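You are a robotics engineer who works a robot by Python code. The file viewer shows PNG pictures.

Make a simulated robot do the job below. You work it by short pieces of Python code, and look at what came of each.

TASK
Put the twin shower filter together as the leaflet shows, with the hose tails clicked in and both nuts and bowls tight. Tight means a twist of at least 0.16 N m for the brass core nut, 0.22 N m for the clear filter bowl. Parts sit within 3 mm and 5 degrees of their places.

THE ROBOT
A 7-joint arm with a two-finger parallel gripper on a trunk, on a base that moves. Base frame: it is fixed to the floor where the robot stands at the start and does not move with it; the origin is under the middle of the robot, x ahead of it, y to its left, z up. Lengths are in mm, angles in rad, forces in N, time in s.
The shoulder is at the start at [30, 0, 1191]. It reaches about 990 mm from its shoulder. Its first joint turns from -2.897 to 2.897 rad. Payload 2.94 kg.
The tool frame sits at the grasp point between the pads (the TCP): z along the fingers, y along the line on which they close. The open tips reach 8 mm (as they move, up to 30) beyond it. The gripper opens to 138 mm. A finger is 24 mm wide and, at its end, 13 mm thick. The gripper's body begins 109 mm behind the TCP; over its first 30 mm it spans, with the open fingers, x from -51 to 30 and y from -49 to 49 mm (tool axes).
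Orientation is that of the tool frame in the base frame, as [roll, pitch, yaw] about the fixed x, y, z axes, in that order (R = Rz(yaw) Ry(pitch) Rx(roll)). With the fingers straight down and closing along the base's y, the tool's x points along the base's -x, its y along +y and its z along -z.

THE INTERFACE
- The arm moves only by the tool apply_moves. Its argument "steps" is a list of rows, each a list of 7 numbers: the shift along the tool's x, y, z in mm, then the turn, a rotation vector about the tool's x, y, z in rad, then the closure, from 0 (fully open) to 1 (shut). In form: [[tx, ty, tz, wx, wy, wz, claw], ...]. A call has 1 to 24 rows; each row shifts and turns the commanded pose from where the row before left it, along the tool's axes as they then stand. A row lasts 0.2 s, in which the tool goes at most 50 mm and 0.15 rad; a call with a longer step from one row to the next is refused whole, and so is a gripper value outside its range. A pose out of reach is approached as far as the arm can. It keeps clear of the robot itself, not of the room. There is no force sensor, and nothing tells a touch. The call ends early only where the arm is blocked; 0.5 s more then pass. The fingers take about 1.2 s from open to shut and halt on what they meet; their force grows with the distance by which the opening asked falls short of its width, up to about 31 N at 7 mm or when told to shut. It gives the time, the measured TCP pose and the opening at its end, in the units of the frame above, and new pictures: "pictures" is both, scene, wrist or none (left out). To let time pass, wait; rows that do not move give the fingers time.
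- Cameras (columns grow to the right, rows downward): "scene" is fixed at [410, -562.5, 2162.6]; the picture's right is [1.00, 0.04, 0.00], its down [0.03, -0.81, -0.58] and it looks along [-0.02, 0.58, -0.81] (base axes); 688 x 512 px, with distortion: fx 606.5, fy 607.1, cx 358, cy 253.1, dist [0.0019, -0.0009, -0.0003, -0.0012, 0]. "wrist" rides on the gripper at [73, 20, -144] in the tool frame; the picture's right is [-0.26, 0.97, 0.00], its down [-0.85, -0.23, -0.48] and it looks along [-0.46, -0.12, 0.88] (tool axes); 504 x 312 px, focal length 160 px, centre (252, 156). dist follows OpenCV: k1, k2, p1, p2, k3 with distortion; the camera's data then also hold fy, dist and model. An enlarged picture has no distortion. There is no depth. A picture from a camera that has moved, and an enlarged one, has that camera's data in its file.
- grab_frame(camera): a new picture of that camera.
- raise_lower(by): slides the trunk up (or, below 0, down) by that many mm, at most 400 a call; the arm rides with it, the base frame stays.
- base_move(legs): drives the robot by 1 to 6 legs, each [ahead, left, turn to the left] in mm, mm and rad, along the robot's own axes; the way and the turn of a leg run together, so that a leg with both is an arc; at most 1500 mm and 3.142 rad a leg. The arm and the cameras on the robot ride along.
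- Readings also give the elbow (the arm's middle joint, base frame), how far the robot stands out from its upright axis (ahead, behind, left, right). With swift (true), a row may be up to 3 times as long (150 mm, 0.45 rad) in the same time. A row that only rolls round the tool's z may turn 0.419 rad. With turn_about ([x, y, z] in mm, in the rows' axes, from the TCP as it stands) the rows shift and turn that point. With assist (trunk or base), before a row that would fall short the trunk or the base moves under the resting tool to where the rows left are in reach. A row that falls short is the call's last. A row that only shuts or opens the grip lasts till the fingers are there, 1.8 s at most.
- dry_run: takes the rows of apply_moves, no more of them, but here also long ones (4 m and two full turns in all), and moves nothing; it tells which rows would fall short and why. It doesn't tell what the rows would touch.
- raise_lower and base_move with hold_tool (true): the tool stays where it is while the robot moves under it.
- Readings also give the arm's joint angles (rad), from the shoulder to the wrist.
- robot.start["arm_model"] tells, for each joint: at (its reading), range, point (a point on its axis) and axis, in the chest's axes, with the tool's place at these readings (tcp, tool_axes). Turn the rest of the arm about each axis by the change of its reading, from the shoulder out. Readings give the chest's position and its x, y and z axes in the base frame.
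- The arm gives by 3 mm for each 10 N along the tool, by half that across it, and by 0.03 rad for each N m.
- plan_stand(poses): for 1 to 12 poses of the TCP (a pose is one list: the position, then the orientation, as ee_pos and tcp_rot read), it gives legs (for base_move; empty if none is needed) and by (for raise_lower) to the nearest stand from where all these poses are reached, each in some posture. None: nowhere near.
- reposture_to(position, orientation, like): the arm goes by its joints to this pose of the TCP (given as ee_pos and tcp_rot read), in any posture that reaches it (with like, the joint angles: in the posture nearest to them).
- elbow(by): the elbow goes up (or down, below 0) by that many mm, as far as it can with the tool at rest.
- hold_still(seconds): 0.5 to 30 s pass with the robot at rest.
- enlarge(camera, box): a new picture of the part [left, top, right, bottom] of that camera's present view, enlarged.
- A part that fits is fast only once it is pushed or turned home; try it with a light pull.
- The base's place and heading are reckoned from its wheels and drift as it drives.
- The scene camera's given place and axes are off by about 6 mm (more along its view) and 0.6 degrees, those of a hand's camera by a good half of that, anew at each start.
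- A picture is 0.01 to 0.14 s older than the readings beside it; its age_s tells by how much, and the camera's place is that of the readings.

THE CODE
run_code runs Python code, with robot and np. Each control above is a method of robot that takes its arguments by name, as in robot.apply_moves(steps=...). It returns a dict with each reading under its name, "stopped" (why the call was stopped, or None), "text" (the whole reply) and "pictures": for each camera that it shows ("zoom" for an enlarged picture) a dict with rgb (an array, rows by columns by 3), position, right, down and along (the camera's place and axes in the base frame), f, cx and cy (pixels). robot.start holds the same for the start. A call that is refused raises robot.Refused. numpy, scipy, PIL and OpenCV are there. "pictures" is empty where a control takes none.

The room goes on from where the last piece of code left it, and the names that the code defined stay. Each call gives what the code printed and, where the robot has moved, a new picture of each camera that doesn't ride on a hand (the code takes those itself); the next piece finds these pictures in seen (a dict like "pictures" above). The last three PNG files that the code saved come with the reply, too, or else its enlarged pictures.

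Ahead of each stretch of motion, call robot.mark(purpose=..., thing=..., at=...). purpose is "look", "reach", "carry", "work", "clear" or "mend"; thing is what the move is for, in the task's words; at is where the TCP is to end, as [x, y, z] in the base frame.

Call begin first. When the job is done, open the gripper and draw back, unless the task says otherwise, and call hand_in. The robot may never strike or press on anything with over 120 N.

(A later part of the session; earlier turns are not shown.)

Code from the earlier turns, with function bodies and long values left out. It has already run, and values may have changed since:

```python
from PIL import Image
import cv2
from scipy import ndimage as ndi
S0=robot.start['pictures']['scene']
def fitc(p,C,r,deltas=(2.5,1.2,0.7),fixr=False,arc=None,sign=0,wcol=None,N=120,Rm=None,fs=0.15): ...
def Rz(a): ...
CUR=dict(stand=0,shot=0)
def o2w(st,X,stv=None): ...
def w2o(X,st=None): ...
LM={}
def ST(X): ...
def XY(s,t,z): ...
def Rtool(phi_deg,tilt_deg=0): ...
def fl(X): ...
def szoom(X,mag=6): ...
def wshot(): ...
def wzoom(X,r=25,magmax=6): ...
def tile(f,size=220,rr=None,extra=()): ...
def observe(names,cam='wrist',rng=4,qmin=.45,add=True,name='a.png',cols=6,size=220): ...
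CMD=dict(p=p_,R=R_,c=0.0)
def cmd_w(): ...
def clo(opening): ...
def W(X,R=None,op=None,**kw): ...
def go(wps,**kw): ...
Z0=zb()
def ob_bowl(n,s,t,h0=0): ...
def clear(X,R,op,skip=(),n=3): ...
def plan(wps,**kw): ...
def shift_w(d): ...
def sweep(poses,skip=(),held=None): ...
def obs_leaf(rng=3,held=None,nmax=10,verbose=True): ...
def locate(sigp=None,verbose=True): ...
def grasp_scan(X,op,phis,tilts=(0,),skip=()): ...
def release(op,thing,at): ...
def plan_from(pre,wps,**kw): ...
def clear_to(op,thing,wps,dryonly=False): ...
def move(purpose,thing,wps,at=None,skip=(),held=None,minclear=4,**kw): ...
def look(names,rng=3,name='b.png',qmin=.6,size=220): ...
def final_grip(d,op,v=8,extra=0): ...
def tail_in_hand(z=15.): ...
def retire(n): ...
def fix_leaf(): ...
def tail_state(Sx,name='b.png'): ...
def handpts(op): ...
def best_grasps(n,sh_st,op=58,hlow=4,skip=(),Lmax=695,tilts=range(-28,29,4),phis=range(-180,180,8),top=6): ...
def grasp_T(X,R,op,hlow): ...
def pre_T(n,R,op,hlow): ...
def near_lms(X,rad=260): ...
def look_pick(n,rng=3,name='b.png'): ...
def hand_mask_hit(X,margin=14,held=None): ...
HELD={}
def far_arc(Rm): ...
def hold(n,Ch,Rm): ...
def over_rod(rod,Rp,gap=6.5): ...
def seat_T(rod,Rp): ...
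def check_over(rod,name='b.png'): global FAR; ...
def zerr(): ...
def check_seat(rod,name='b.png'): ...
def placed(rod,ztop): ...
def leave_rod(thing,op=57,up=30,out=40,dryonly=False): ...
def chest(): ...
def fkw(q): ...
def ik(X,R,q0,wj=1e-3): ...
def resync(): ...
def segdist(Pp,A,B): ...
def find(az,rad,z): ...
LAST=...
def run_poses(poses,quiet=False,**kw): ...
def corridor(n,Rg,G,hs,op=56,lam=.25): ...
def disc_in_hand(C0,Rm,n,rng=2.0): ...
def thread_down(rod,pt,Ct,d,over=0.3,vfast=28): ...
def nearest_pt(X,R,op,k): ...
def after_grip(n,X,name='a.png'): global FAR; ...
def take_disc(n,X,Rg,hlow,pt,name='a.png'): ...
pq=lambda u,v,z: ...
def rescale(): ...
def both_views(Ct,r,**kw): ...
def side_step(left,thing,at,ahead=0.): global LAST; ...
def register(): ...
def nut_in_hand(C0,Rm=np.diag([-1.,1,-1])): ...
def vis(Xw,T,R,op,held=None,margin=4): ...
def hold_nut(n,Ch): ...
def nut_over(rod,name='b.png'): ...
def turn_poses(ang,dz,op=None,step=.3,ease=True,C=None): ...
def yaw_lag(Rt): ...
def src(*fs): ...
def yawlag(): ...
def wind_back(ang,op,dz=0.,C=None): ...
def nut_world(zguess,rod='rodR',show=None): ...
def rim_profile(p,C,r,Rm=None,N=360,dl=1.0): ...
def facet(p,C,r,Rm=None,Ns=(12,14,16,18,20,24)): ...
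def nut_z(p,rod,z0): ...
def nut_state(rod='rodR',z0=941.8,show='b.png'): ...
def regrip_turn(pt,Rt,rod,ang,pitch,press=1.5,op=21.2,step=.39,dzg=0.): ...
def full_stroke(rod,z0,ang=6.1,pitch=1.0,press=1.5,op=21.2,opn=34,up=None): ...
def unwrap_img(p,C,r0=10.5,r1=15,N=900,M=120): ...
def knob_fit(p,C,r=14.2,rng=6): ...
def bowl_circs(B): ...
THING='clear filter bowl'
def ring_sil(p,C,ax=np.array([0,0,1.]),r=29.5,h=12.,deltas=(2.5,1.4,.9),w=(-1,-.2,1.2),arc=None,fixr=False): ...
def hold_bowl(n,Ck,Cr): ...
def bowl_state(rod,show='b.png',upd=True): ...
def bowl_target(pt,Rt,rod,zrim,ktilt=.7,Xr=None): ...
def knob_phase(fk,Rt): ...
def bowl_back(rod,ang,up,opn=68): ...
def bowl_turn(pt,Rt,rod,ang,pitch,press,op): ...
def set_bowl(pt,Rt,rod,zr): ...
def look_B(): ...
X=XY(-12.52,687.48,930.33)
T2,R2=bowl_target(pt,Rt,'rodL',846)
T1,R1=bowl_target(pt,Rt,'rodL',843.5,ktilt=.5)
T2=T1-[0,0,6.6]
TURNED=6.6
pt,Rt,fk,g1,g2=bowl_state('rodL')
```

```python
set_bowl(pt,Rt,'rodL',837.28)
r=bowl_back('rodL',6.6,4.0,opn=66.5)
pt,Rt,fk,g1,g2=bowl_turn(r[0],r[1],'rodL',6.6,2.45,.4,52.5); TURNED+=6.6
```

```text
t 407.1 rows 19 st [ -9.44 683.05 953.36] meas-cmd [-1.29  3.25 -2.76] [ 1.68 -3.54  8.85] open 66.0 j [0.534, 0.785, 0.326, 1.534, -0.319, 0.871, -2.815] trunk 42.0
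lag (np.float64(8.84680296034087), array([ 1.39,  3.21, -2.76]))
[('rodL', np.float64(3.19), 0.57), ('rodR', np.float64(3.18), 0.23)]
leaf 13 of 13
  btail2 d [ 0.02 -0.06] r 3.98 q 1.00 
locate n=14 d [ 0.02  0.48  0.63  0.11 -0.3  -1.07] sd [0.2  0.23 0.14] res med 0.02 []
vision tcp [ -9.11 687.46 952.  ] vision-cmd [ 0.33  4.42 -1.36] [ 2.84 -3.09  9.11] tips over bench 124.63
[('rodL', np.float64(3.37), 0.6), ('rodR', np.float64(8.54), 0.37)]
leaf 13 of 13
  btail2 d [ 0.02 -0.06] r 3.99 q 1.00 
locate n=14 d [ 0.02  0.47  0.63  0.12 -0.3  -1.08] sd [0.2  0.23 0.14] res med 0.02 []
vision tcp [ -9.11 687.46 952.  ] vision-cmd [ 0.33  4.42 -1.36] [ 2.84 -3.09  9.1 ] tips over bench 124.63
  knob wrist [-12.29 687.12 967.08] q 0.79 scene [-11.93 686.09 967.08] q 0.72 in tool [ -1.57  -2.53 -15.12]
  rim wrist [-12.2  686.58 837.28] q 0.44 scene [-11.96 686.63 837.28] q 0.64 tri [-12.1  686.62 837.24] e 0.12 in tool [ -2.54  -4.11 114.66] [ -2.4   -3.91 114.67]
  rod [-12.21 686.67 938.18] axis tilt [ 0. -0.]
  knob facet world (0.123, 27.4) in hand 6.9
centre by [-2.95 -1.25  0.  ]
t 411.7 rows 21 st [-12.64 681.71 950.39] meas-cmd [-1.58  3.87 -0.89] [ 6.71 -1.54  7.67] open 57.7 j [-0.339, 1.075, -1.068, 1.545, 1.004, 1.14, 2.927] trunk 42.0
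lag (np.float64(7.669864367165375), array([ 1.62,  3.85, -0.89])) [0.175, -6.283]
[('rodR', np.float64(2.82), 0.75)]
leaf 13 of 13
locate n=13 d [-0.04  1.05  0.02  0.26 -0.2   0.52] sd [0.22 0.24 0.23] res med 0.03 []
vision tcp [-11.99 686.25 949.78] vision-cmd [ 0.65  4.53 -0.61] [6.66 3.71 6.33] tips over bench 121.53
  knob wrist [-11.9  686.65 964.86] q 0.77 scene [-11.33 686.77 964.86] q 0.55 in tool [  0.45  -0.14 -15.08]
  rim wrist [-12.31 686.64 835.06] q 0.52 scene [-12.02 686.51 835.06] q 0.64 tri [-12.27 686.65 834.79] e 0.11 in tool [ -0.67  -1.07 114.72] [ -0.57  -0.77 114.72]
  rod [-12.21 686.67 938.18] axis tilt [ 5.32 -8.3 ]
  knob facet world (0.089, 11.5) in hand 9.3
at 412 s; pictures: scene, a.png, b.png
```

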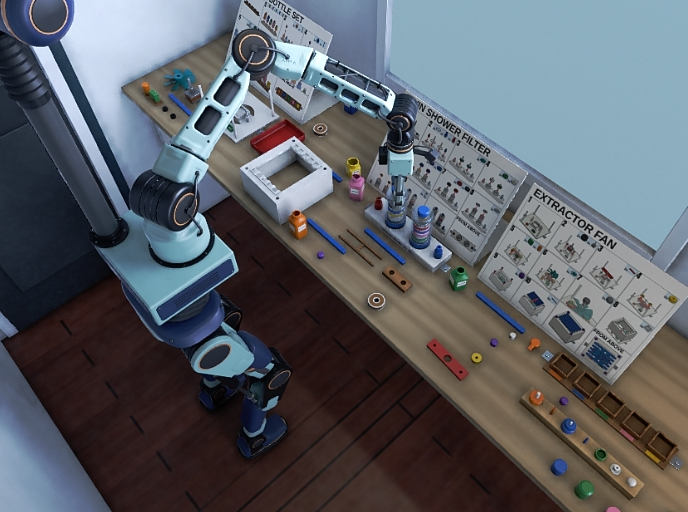

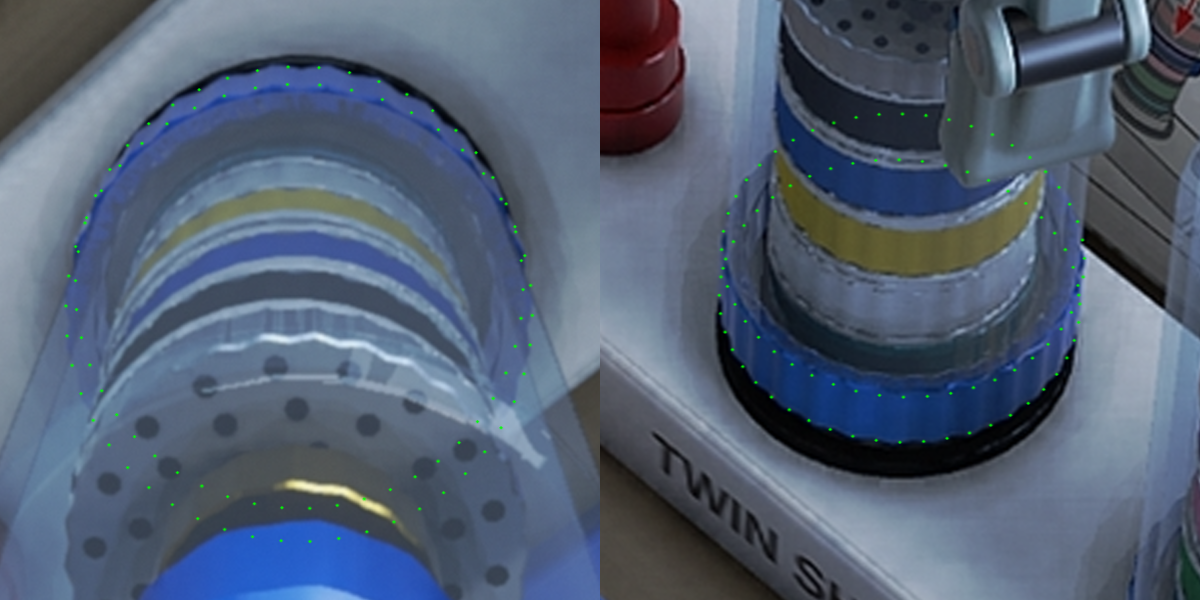

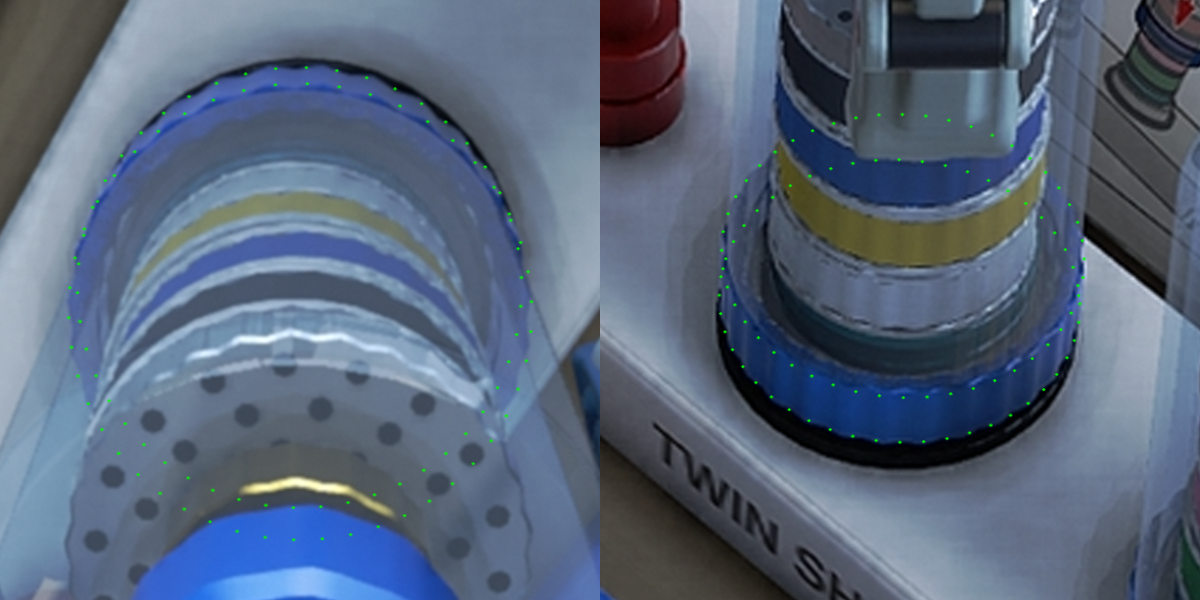

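```python
set_bowl(pt,Rt,'rodL',834.8)
r=bowl_back('rodL',6.85,1.5,opn=67)
pt,Rt=r[0],r[1]; Ch=np.array([.3,-.55,15.]); d=np.r_[(LM['rodL']-(pt+Rt@Ch))[:2],0]; print('centre by',ST(d))
HELD['Cr']=HELD['Cr']-Rt.T@d; HELD['Ck']=HELD['Ck']-Rt.T@d; HELD['Ch']=Ch
p_=shift_w(d); R_=CMD['R']; C=np.r_[Ch[:2],0]; angs=np.cumsum([.18]+[.36]*14+[.3,.25,.23,.23,.23,.2,.12]); print(angs[-1])
ps=[(p_,R_,clo(52.5))]+[(p_+R_@C-R_@Rz(a)@C-[0,0,.3+2.45*min(a,6.2)/6.283],R_@Rz(a),clo(52.5)) for a in angs]
robot.mark(purpose='work',thing=THING,at=fl(ps[-1][0]))
run_poses(ps); TURNED+=angs[-1]; print('lag',yawlag(),LAST["joints allow a turn about the tool's z of"])
pt,Rt,fk,g1,g2=bowl_state('rodL'); knob_phase(fk,Rt)
```

```text
t 416.4 rows 20 st [-12.35 681.91 951.89] meas-cmd [-3.49  3.59 -0.99] [-1.65 -1.3   8.87] open 67.3 j [0.609, 0.808, 0.449, 1.541, -0.433, 0.892, -2.978] trunk 42.0
lag (np.float64(8.872562703246976), array([ 0.07,  5.01, -0.99]))
[('rodL', np.float64(3.43), 0.32), ('rodR', np.float64(8.46), 0.48)]
leaf 13 of 13
  btail2 d [0.7  0.35] r 3.94 q 0.99 
locate n=14 d [-0.35  0.44  0.3   0.18  1.12 -1.14] sd [0.22 0.24 0.12] res med 0.05 []
vision tcp [-14.19 687.16 950.85] vision-cmd [-1.84  5.25 -1.04] [ 1.31 -2.04  6.63] tips over bench 123.64
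[('rodL', np.float64(2.82), 0.33), ('rodR', np.float64(8.56), 0.4)]
leaf 13 of 13
  btail2 d [0.69 0.35] r 3.94 q 0.98 
locate n=14 d [-0.35  0.44  0.3   0.18  1.12 -1.14] sd [0.22 0.24 0.12] res med 0.05 []
vision tcp [-14.19 687.16 950.85] vision-cmd [-1.84  5.25 -1.04] [ 1.3  -2.04  6.64] tips over bench 123.64
  knob wrist [-11.75 687.86 964.6 ] q 0.92 scene [-11.88 686.23 964.6 ] q 0.81 in tool [  1.1    2.47 -13.72]
  rim wrist [-12.22 686.62 834.8 ] q 0.49 scene [-11.99 686.55 834.8 ] q 0.63 tri [-12.16 686.62 834.64] e 0.09 in tool [ -0.02   0.38 116.07] [ -0.04   0.62 116.07]
  rod [-12.21 686.67 938.18] axis tilt [-0.  0.]
  knob facet world (0.142, 10.8) in hand 6.1
centre by [ 2.25 -0.82  0.  ]
6.780000000000002
t 421.7 rows 23 st [-10.34 680.91 949.17] meas-cmd [-3.89  3.36 -0.97] [ 3.81  0.72 10.65] open 57.9 j [-0.302, 1.031, -0.993, 1.538, 0.927, 1.098, 2.894] trunk 42.0
lag (np.float64(10.653413676129748), array([-0.37,  5.13, -0.97])) [0.175, -6.283]
[('rodR', np.float64(10.28), 0.8)]
leaf 14 of 14
  btail2 d [ 1.14 -0.81] r 4.01 q 0.89 
locate n=15 d [-0.29  1.42  0.35  0.67 -0.29 -0.63] sd [0.2  0.23 0.14] res med 0.03 []
vision tcp [-12.02 686.29 948.97] vision-cmd [-1.68  5.38 -0.2 ] [0.43 3.15 9.27] tips over bench 120.74
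  knob wrist [-11.8  686.82 962.72] q 0.74 scene [-11.26 686.05 962.72] q 0.49 in tool [  0.58  -0.02 -13.75]
  rim wrist [-12.31 686.59 832.92] q 0.48 scene [-11.9  686.47 832.92] q 0.67 tri [-12.22 686.61 832.64] e 0.16 in tool [ -0.13  -1.54 116.04] [  0.03  -1.16 116.05]
  rod [-12.21 686.67 938.18] axis tilt [ 1.64 -5.19]
  knob facet world (0.114, 5.3) in hand 28.9
at 422 s; pictures: scene, a.png, b.png
```

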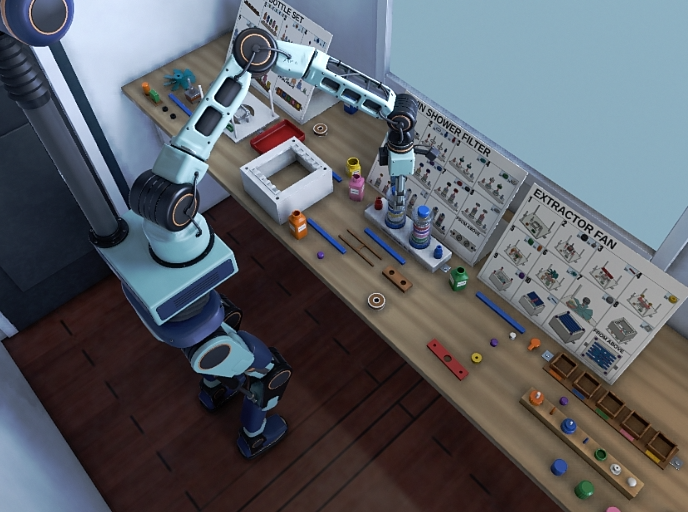

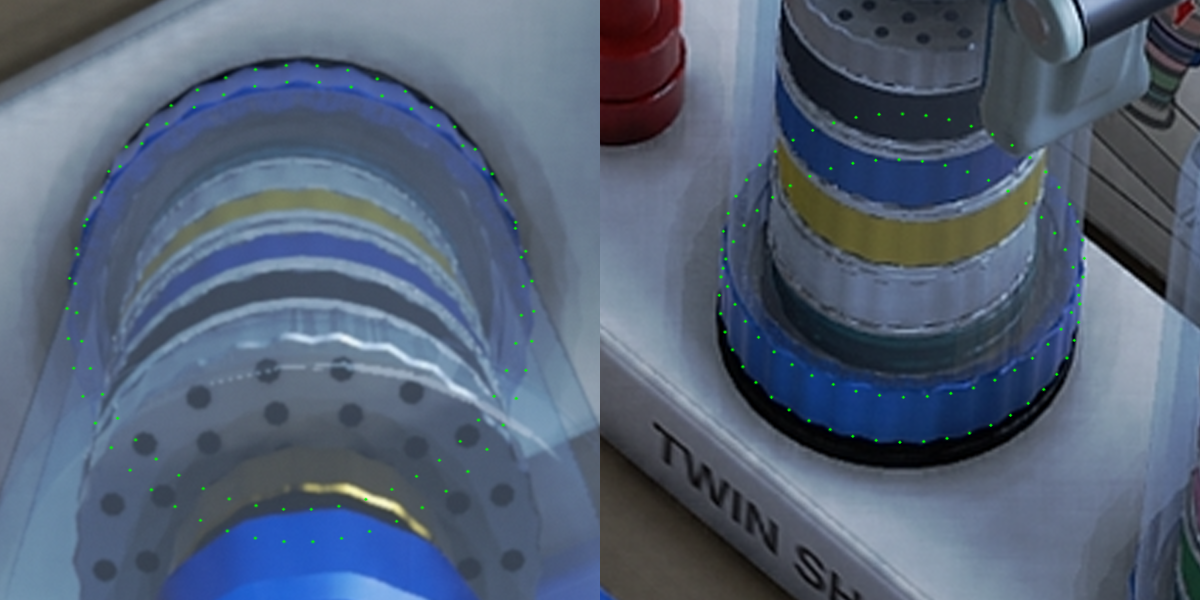

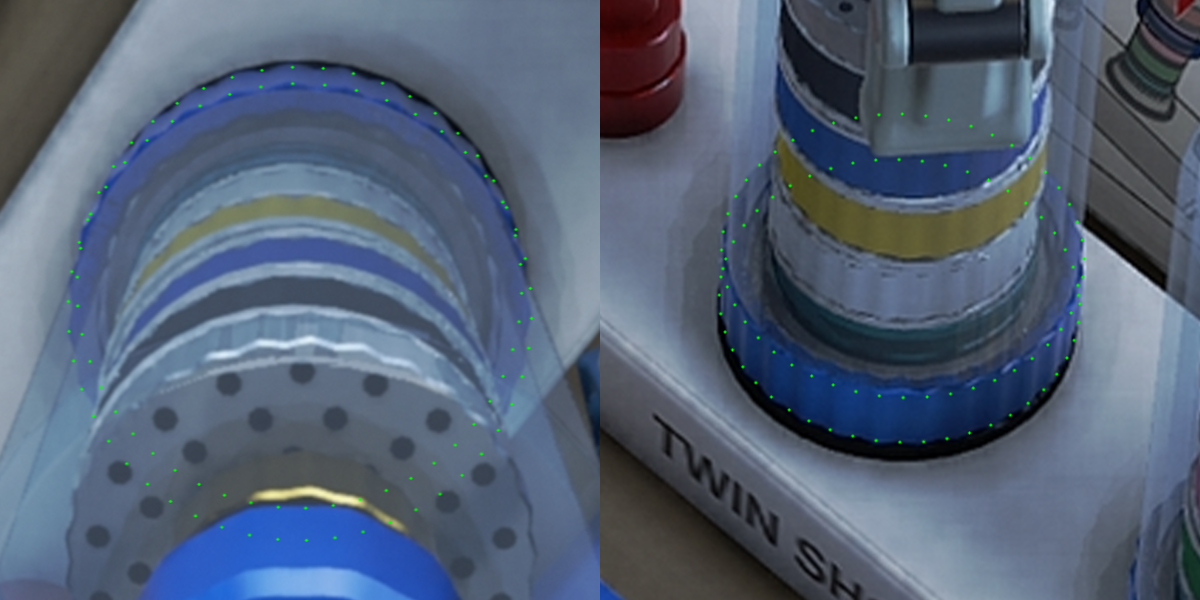

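```python
set_bowl(pt,Rt,'rodL',832.6)
ps=[(CMD['p'],CMD['R'],clo(49))]+turn_poses(0.15,0,op=49,step=.075,ease=False)
run_poses(ps); print('lag',yawlag(),LAST["joints allow a turn about the tool's z of"])
pt,Rt,fk,g1,g2=bowl_state('rodL'); knob_phase(fk,Rt)
```

```text
t 422.8 rows 3 st [-10.43 680.88 949.17] meas-cmd [-3.94  3.25 -0.67] [ 9.24 -0.17 10.68] open 57.3 j [-0.339, 1.08, -1.073, 1.543, 1.011, 1.145, 3.0] trunk 42.0
lag (np.float64(10.677993422805493), array([-0.49,  5.09, -0.67])) [0.0, -6.283]
[('rodR', np.float64(3.22), 0.82)]
leaf 12 of 12
locate n=13 d [ 0.46  1.34  0.12 -0.01 -0.85  0.64] sd [0.25 0.22 0.25] res med 0.04 [('rodR', 5.45)]
vision tcp [-12.12 685.99 949.13] vision-cmd [-1.69  5.11 -0.04] [ 6.    6.03 10.34] tips over bench 120.85
  knob wrist [-11.62 686.6  962.56] q 0.73 scene [-14.59 686.98 962.56] q 0.43 in tool [  0.86  -0.06 -13.43]
  rim wrist [-12.38 686.64 832.76] q 0.54 scene [-11.98 686.59 832.76] q 0.66 tri [-12.26 686.68 832.56] e 0.17 in tool [ -0.29  -1.04 116.37] [ -0.02  -0.74 116.37]
  rod [-12.21 686.67 938.18] axis tilt [ 2.09 -6.79]
  knob facet world (0.096, 6.1) in hand 8.2
at 423 s; pictures: scene, b.png
```

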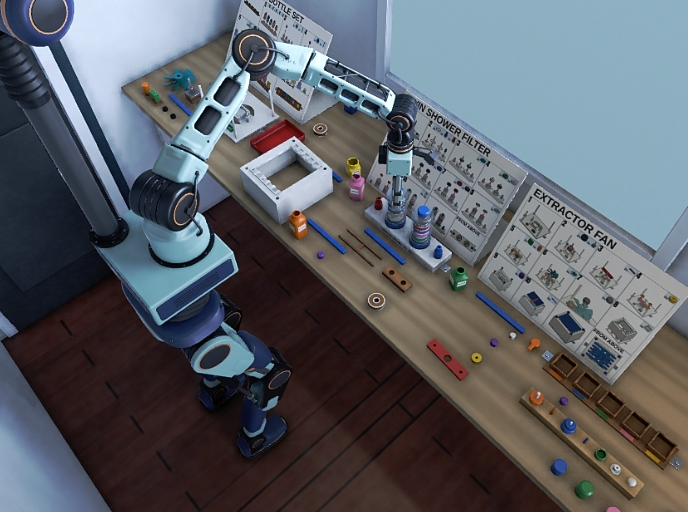

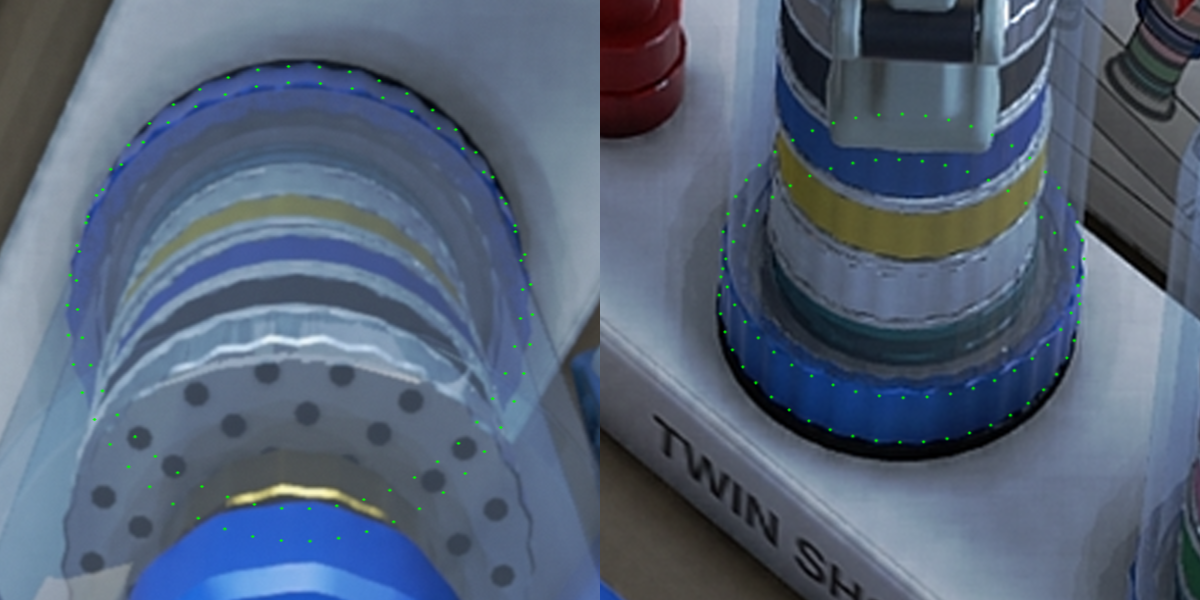

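```python
p0,R0=cmd_w(); robot.mark(purpose='clear',thing=THING,at=fl(w2o(p0+[0,0,55])))
run_poses([(CMD['p'],CMD['R'],clo(68))]); print('lag',yawlag())
set_bowl(pt,Rt,'rodL',832.56); pt,Rt,fk,g1,g2=bowl_state('rodL'); knob_phase(fk,Rt)
for rod in ('rodL','rodR'):
    p=szoom(np.r_[LM[rod][:2],842],6); Cr=np.r_[LM[rod][:2],832.5]; g=ring_sil(p,Cr,r=29.77,fixr=True); d=g['C']-p['position']; ds=LM[rod][:2]-p['position'][:2]; k=(ds@d[:2])/(d[:2]@d[:2]); print(rod,ST(g['C']),'z on axis %.2f'%(p['position']+k*d)[2],g['q'])
```

```text
t 423.4 rows 1 st [-10.43 680.88 949.17] meas-cmd [-3.38  3.82 -1.17] [ 1.19 -1.98  1.64] open 67.5 j [-0.34, 1.082, -1.075, 1.541, 1.007, 1.147, 3.012] trunk 42.0
lag (np.float64(1.6390807870646118), array([ 0.31,  5.09, -1.17]))
[('rodL', np.float64(3.69), 0.37), ('rodR', np.float64(3.09), 0.82)]
leaf 12 of 12
  rtail2 d [ 0.88 -1.6 ] r 3.98 q 0.91 
locate n=14 d [ 0.46  1.3   0.18  0.51 -0.14 -0.81] sd [0.25 0.22 0.23] res med 0.03 [('rodR', 5.12)]
vision tcp [-11.98 686.12 949.47] vision-cmd [-1.54  5.25  0.3 ] [3.16 4.08 1.37] tips over bench 122.28
  knob wrist [-11.62 686.68 962.7 ] q 0.75 scene [-12.79 685.53 962.7 ] q 0.31 in tool [  0.7   -0.09 -13.22]
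  rim wrist [-12.29 686.57 832.89] q 0.53 scene [-11.86 686.35 832.9 ] q 0.64 tri [-12.25 686.58 832.46] e 0.16 in tool [ -0.41  -1.33 116.57] [ -0.24  -0.88 116.57]
  rod [-12.21 686.67 938.18] axis tilt [-1.93  2.87]
  knob facet world (0.107, 6.4) in hand 9.1
rodL [-12.09 686.64 832.5 ] z on axis 832.36 0.63125
rodR [ 82.04 685.99 832.5 ] z on axis 832.23 0.63125
at 423 s; pictures: scene, b.png
```

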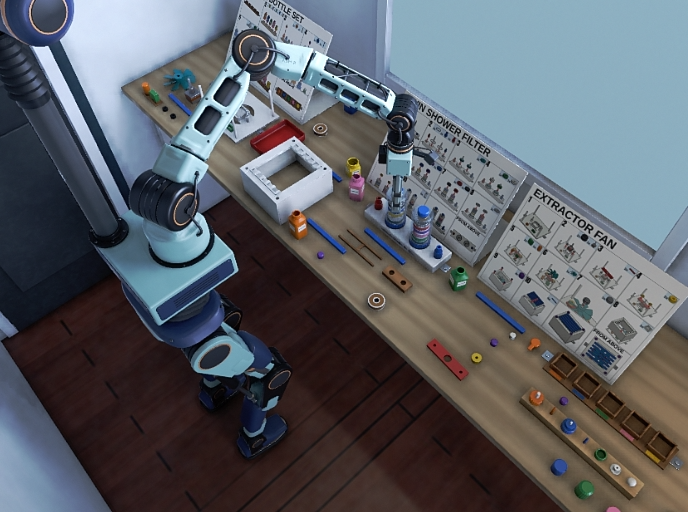

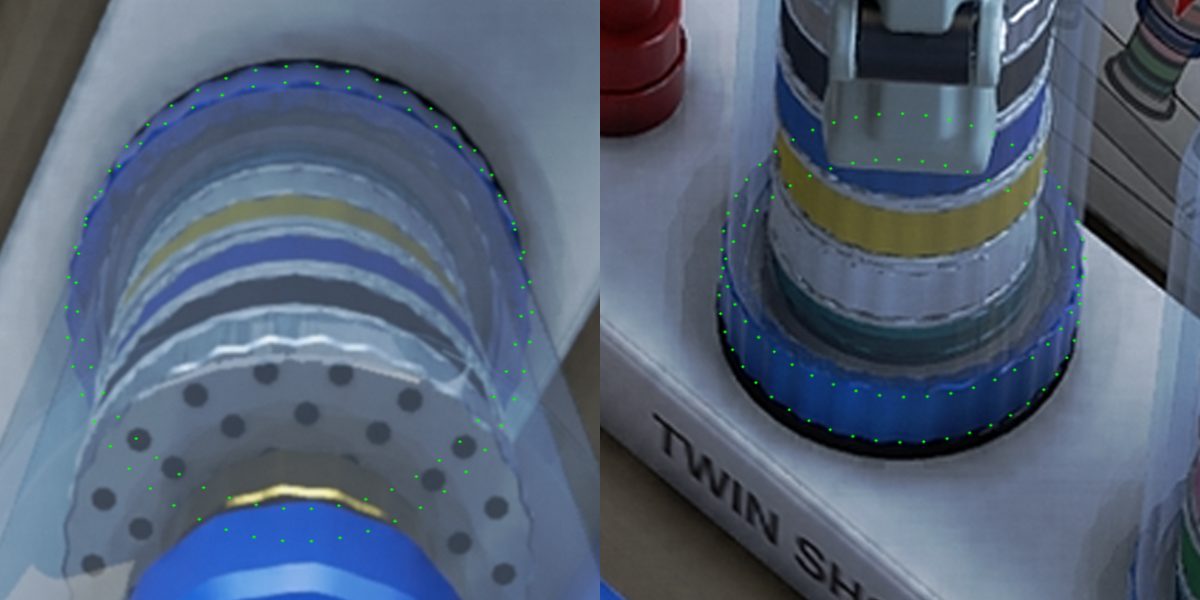

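```python
s_,t_,_=ST(LM['rodL']); ob_bowl('bowlL',s_,t_,832.4-Z0+1); HELD.clear()
wps=[W(p0+[0,0,68],Rtool(-170),b=16),W(XY(-70,560,1060),Rtool(-125),op=100)]
ps=plan(wps); print(len(ps),sweep(ps,skip=('stackL','nutL','rodL')),[np.round(ST(o2w(CUR['stand'],x[0]))).tolist() for x in ps])
robot.mark(purpose='clear',thing=THING,at=fl(ps[-1][0])); run_poses(ps)
p=szoom((LM['rodL']+LM['rodR'])/2-[0,0,45],5); Image.fromarray(cv2.resize(np.asarray(p['rgb']).astype('uint8'),None,fx=2,fy=2,interpolation=cv2.INTER_CUBIC)).save('a.png')
g=robot.grab_frame(camera='scene')['pictures']['scene']; a=np.asarray(g['rgb']).astype(float); b=np.asarray(S0['rgb']).astype(float)
Image.fromarray(cv2.resize(np.vstack([b,a]).astype('uint8'),None,fx=1.6,fy=1.6,interpolation=cv2.INTER_CUBIC)).save('b.png')
df=np.clip(ndi.gaussian_filter(np.abs(a-b).max(-1),.7)*4,0,255).astype('uint8'); Image.fromarray(cv2.resize(df,None,fx=2,fy=2)).save('c.png')
```

```text
10 [('bowlL', (-1.7, 0)), ('bowlR', (26.3, 1)), ('stackR', (37.5, 0)), ('nutR', (43.4, 1))] [[-10.0, 681.0, 960.0], [-10.0, 681.0, 981.0], [-12.0, 677.0, 1015.0], [-24.0, 654.0, 1027.0], [-33.0, 635.0, 1033.0], [-42.0, 618.0, 1040.0], [-50.0, 600.0, 1046.0], [-59.0, 583.0, 1052.0], [-66.0, 568.0, 1057.0], [-70.0, 560.0, 1060.0]]
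t 425.8 rows 10 st [ -70.  560. 1060.] meas-cmd [-3.92  3.92 -0.8 ] [8.1  1.31 7.  ] open 99.7 j [-0.667, 0.557, -1.189, 1.99, 0.625, 1.018, 2.129] trunk 42.0
at 426 s; pictures: scene, a.png, b.png, c.png
```

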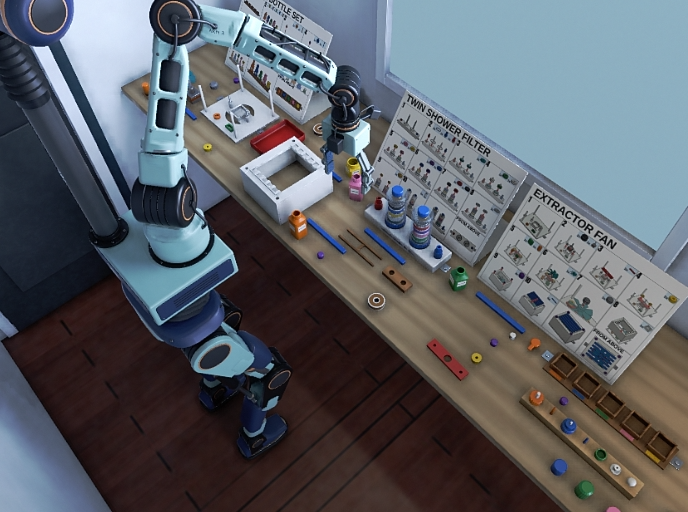

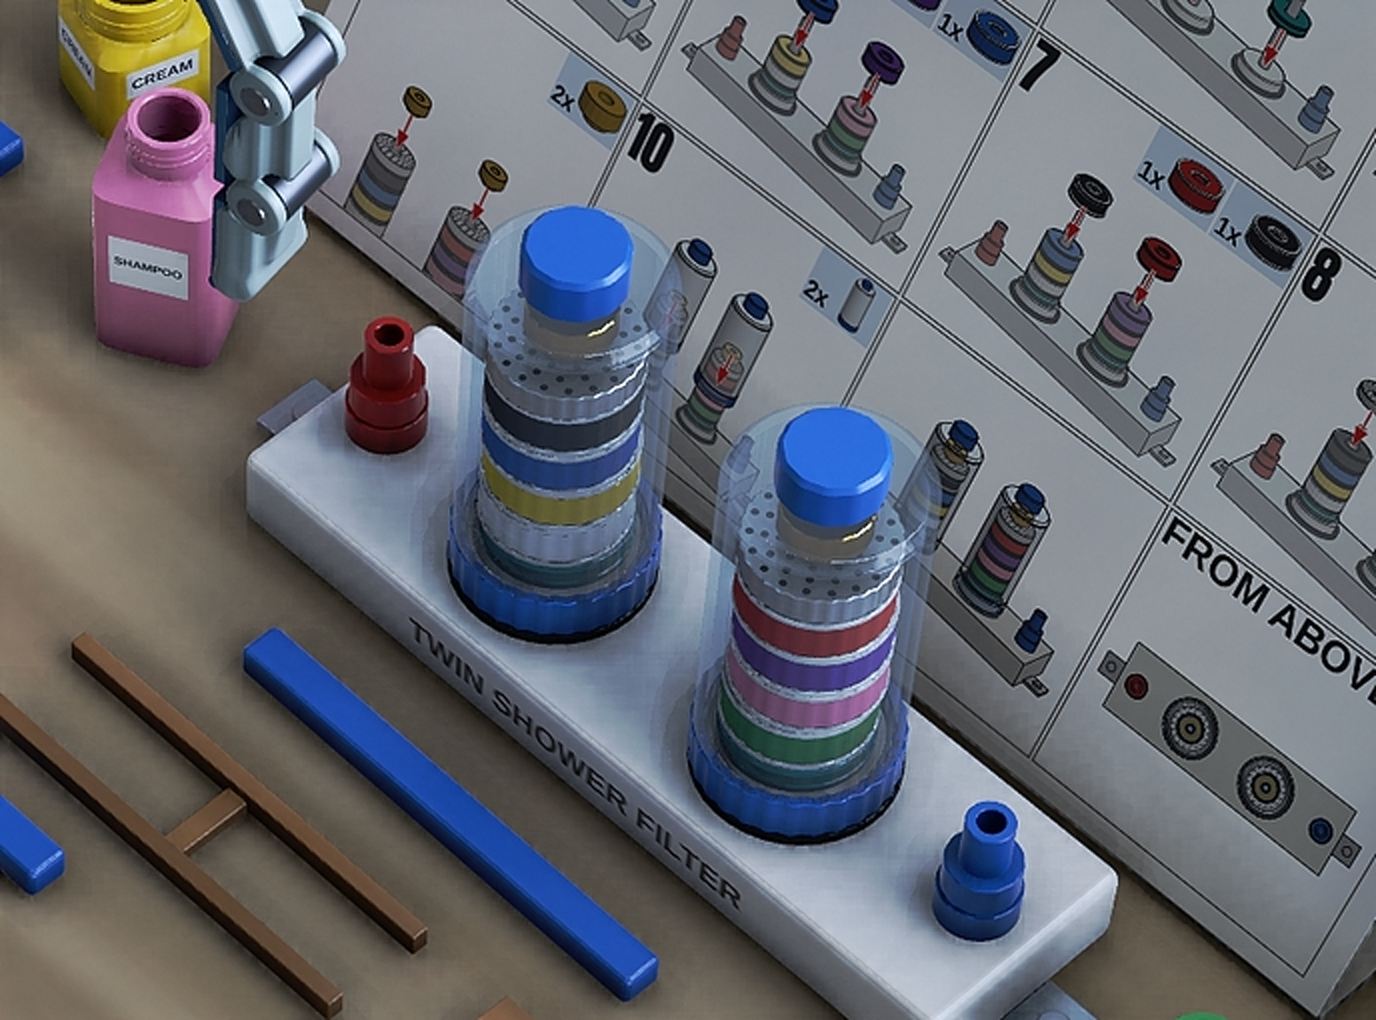

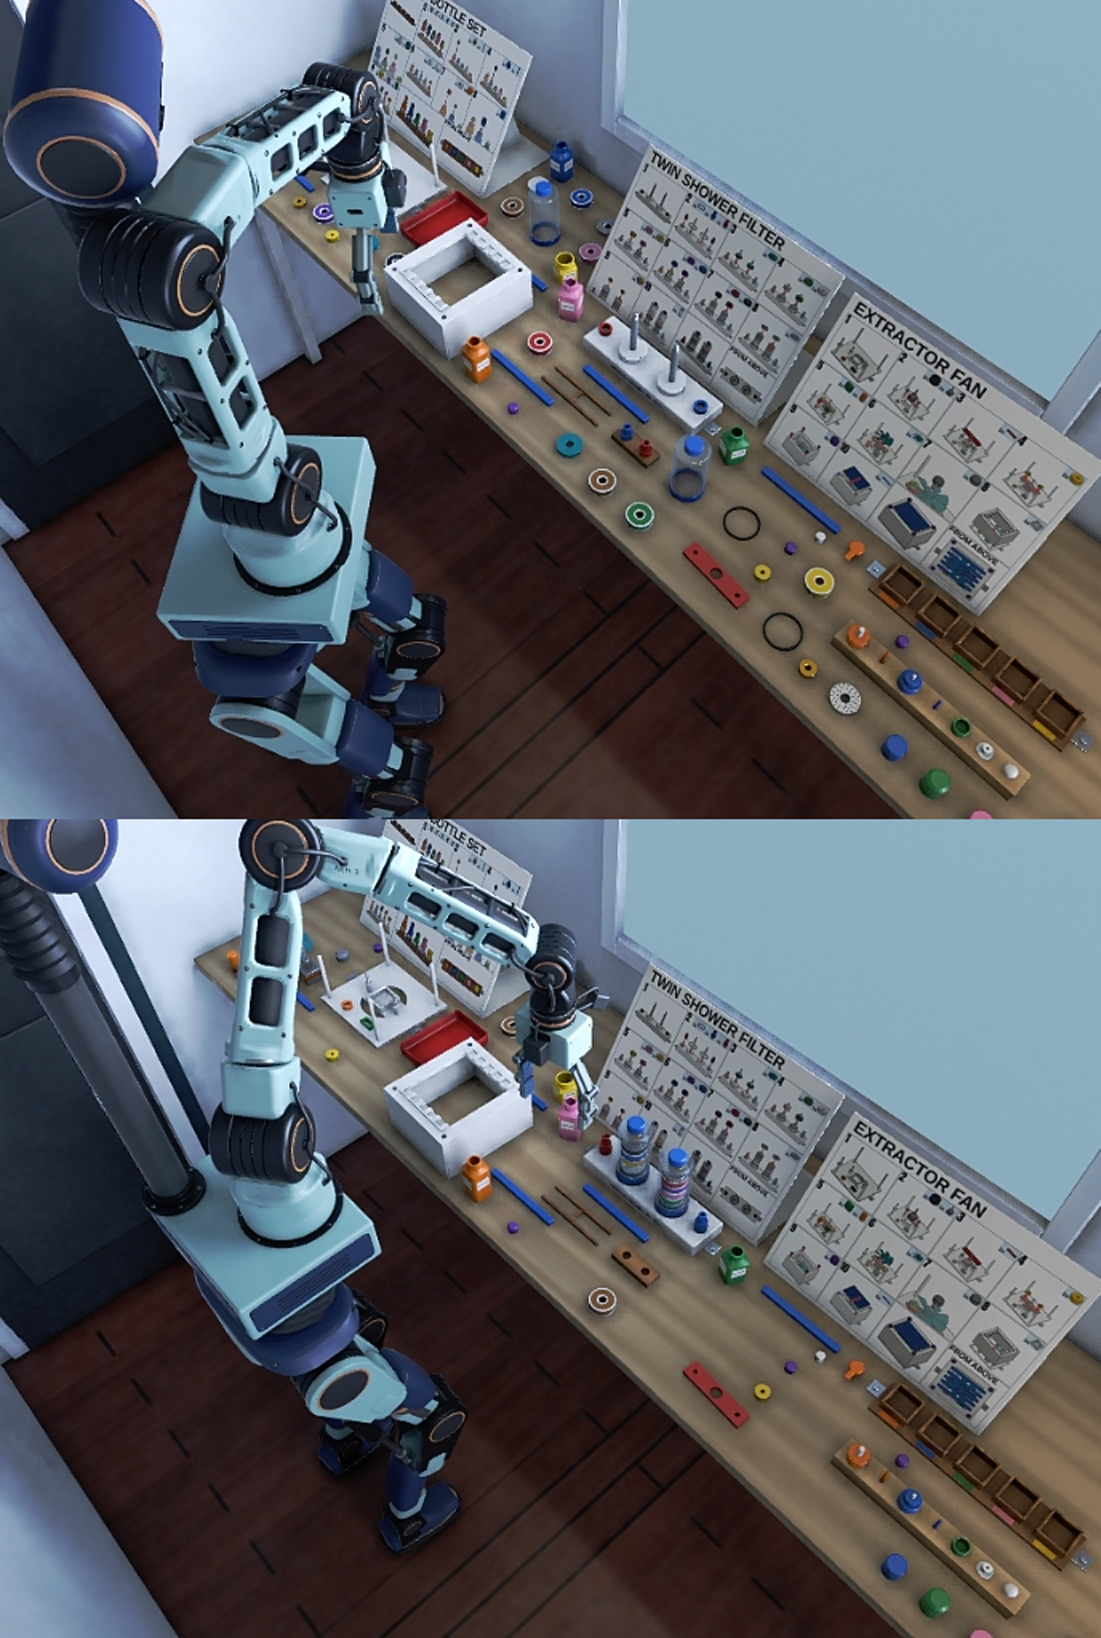

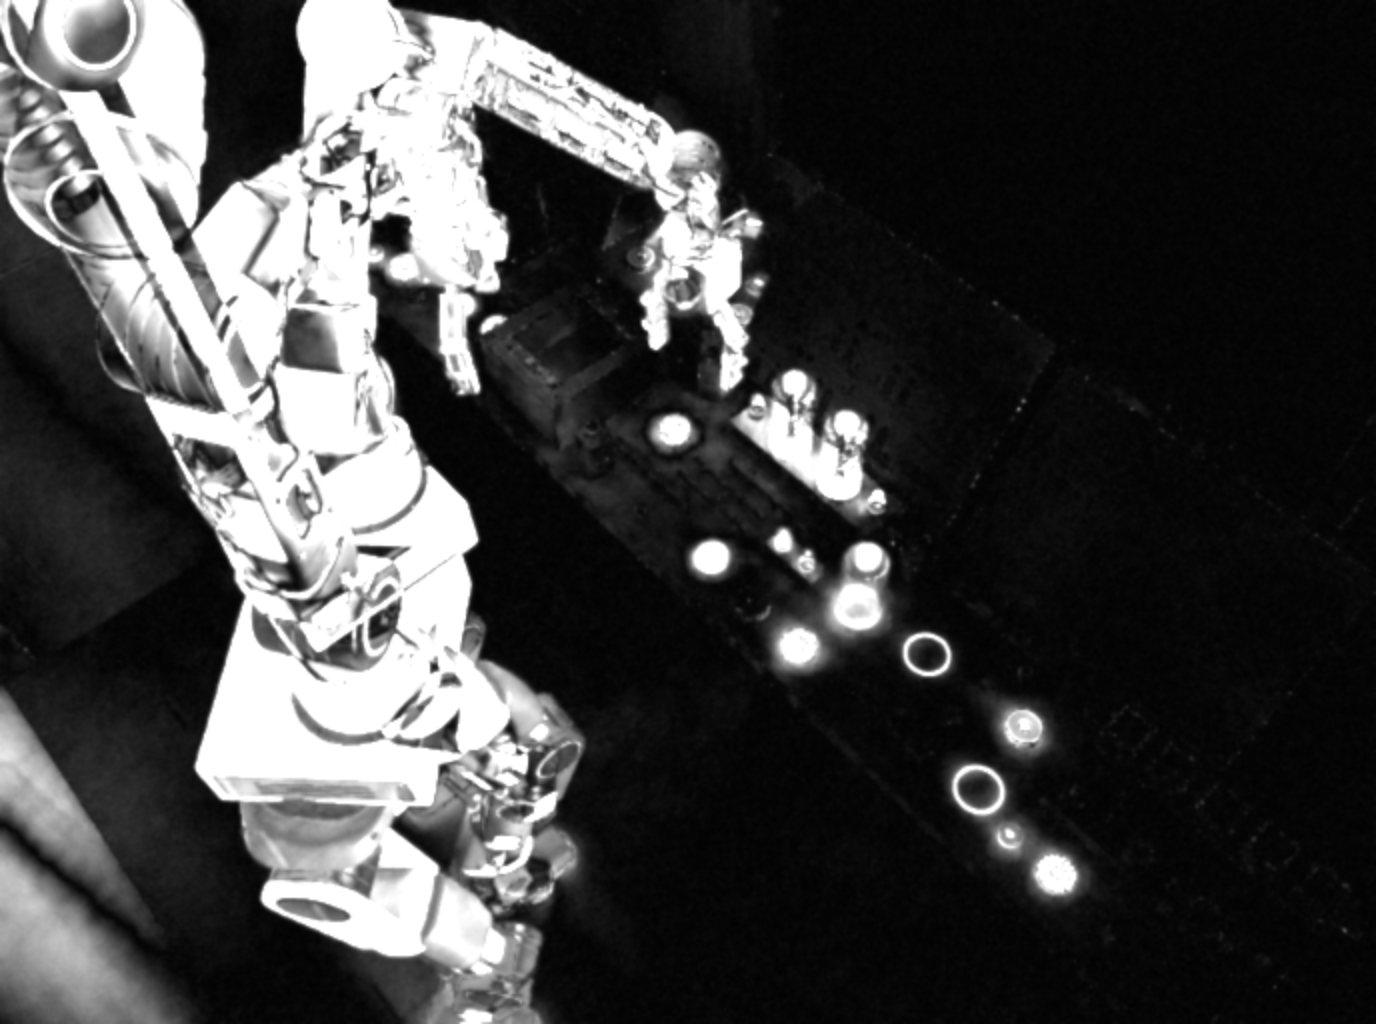

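```python
wshot(); obs_leaf(4,None,nmax=14,verbose=False); o=observe(['btail2','rtail2','brownA'],rng=4,qmin=.7,name=None); pt,Rt=locate()
ims=[]
for rod in ('rodL','rodR'):
    Ck=np.r_[LM[rod][:2],962.2]; p=szoom(Ck,6); fs_=fitc(p,Ck,13.65,deltas=(1.5,1.,.7),fs=.25); qk=wzoom(Ck,22); fw=fitc(qk,Ck,13.65,deltas=(1.5,1.,.7),fs=.25)
    p2=szoom(np.r_[LM[rod][:2],842],6); g=ring_sil(p2,np.r_[LM[rod][:2],832.3],r=29.77,fixr=True)
    print(rod,ST(LM[rod])[:2],'knob',ST(fs_['C']),ST(fw['C']),'rim',ST(g['C']),'facet',facet(p,fs_['C'],fs_['r'],Ns=(12,)),facet(qk,fw['C'],fw['r'],Ns=(12,))); ims.append(tile(fs_,300))
observe(['btail2','rtail2'],cam='scene',rng=1,add=False,name=None)
Image.fromarray(cv2.resize(np.asarray(CUR['w']['rgb']).astype('uint8'),None,fx=2.5,fy=2.5,interpolation=cv2.INTER_CUBIC)).save('a.png')
```

```text
btail2 d [ 0.37 -0.33] r 4.15 q 0.80 
  rtail2 d [ 0.67 -0.25] r 4.14 q 1.00 
  brownA d [0.37 0.04] r 19.17 q 0.68 REJ
locate n=2 d [-0.28  0.51  0.25  0.22  0.07  0.1 ] sd [0.41 0.42 0.7 ] res med 0.07 []
vision tcp [ -73.24  565.77 1058.74] vision-cmd [-3.24  5.77 -1.26] [7.55 5.28 5.11] tips over bench 237.54
rodL [-12.21 686.67] knob [-11.96 686.23 962.2 ] [-11.86 686.67 962.2 ] rim [-12.2  686.74 832.3 ] facet {12: (0.125, 6.7)} {12: (0.136, 6.2)}
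rodR [ 81.83 686.08] knob [ 82.03 685.77 962.2 ] [ 81.54 685.84 962.2 ] rim [ 81.93 686.11 832.3 ] facet {12: (0.107, 21.1)} {12: (0.109, 21.0)}
  btail2 d [-0.14  0.07] r 3.97 q 0.97 
  rtail2 d [-0.07 -0.06] r 3.92 q 0.94
at 426 s; pictures: a.png
```

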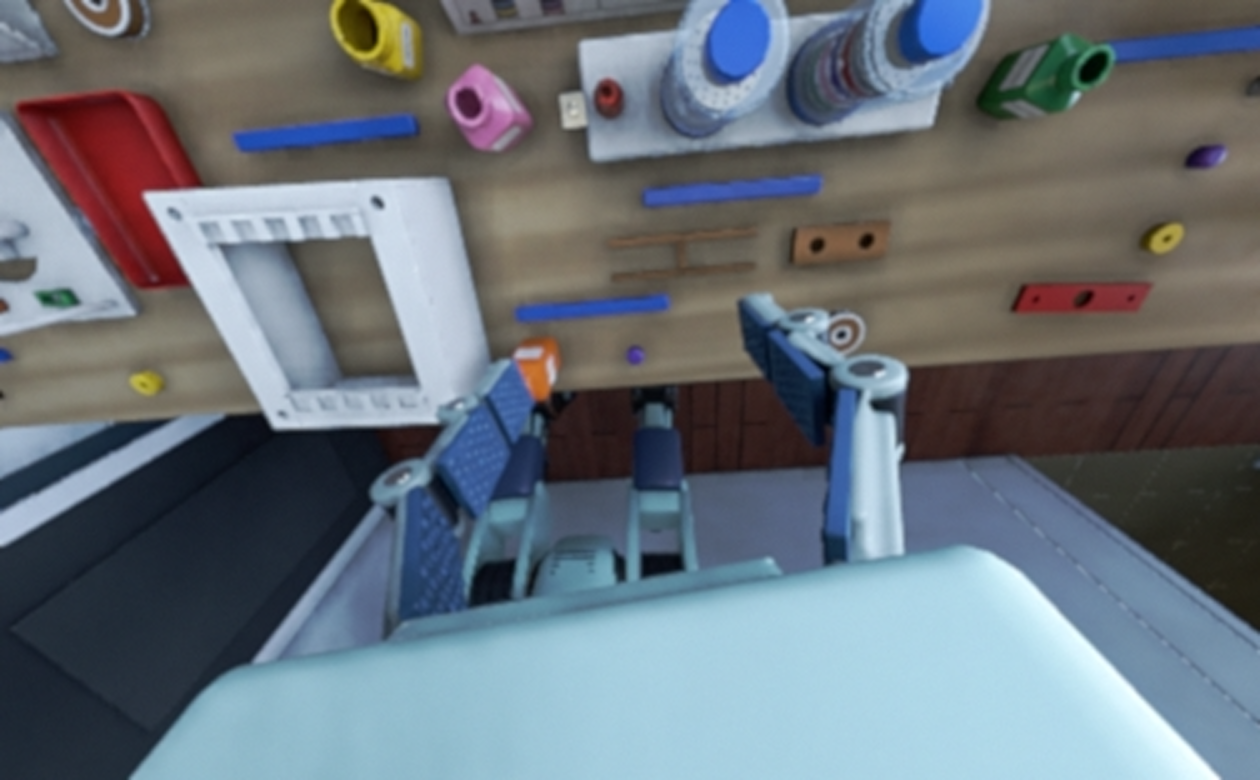

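Request:
hand_in()

```text
Handed in.
```

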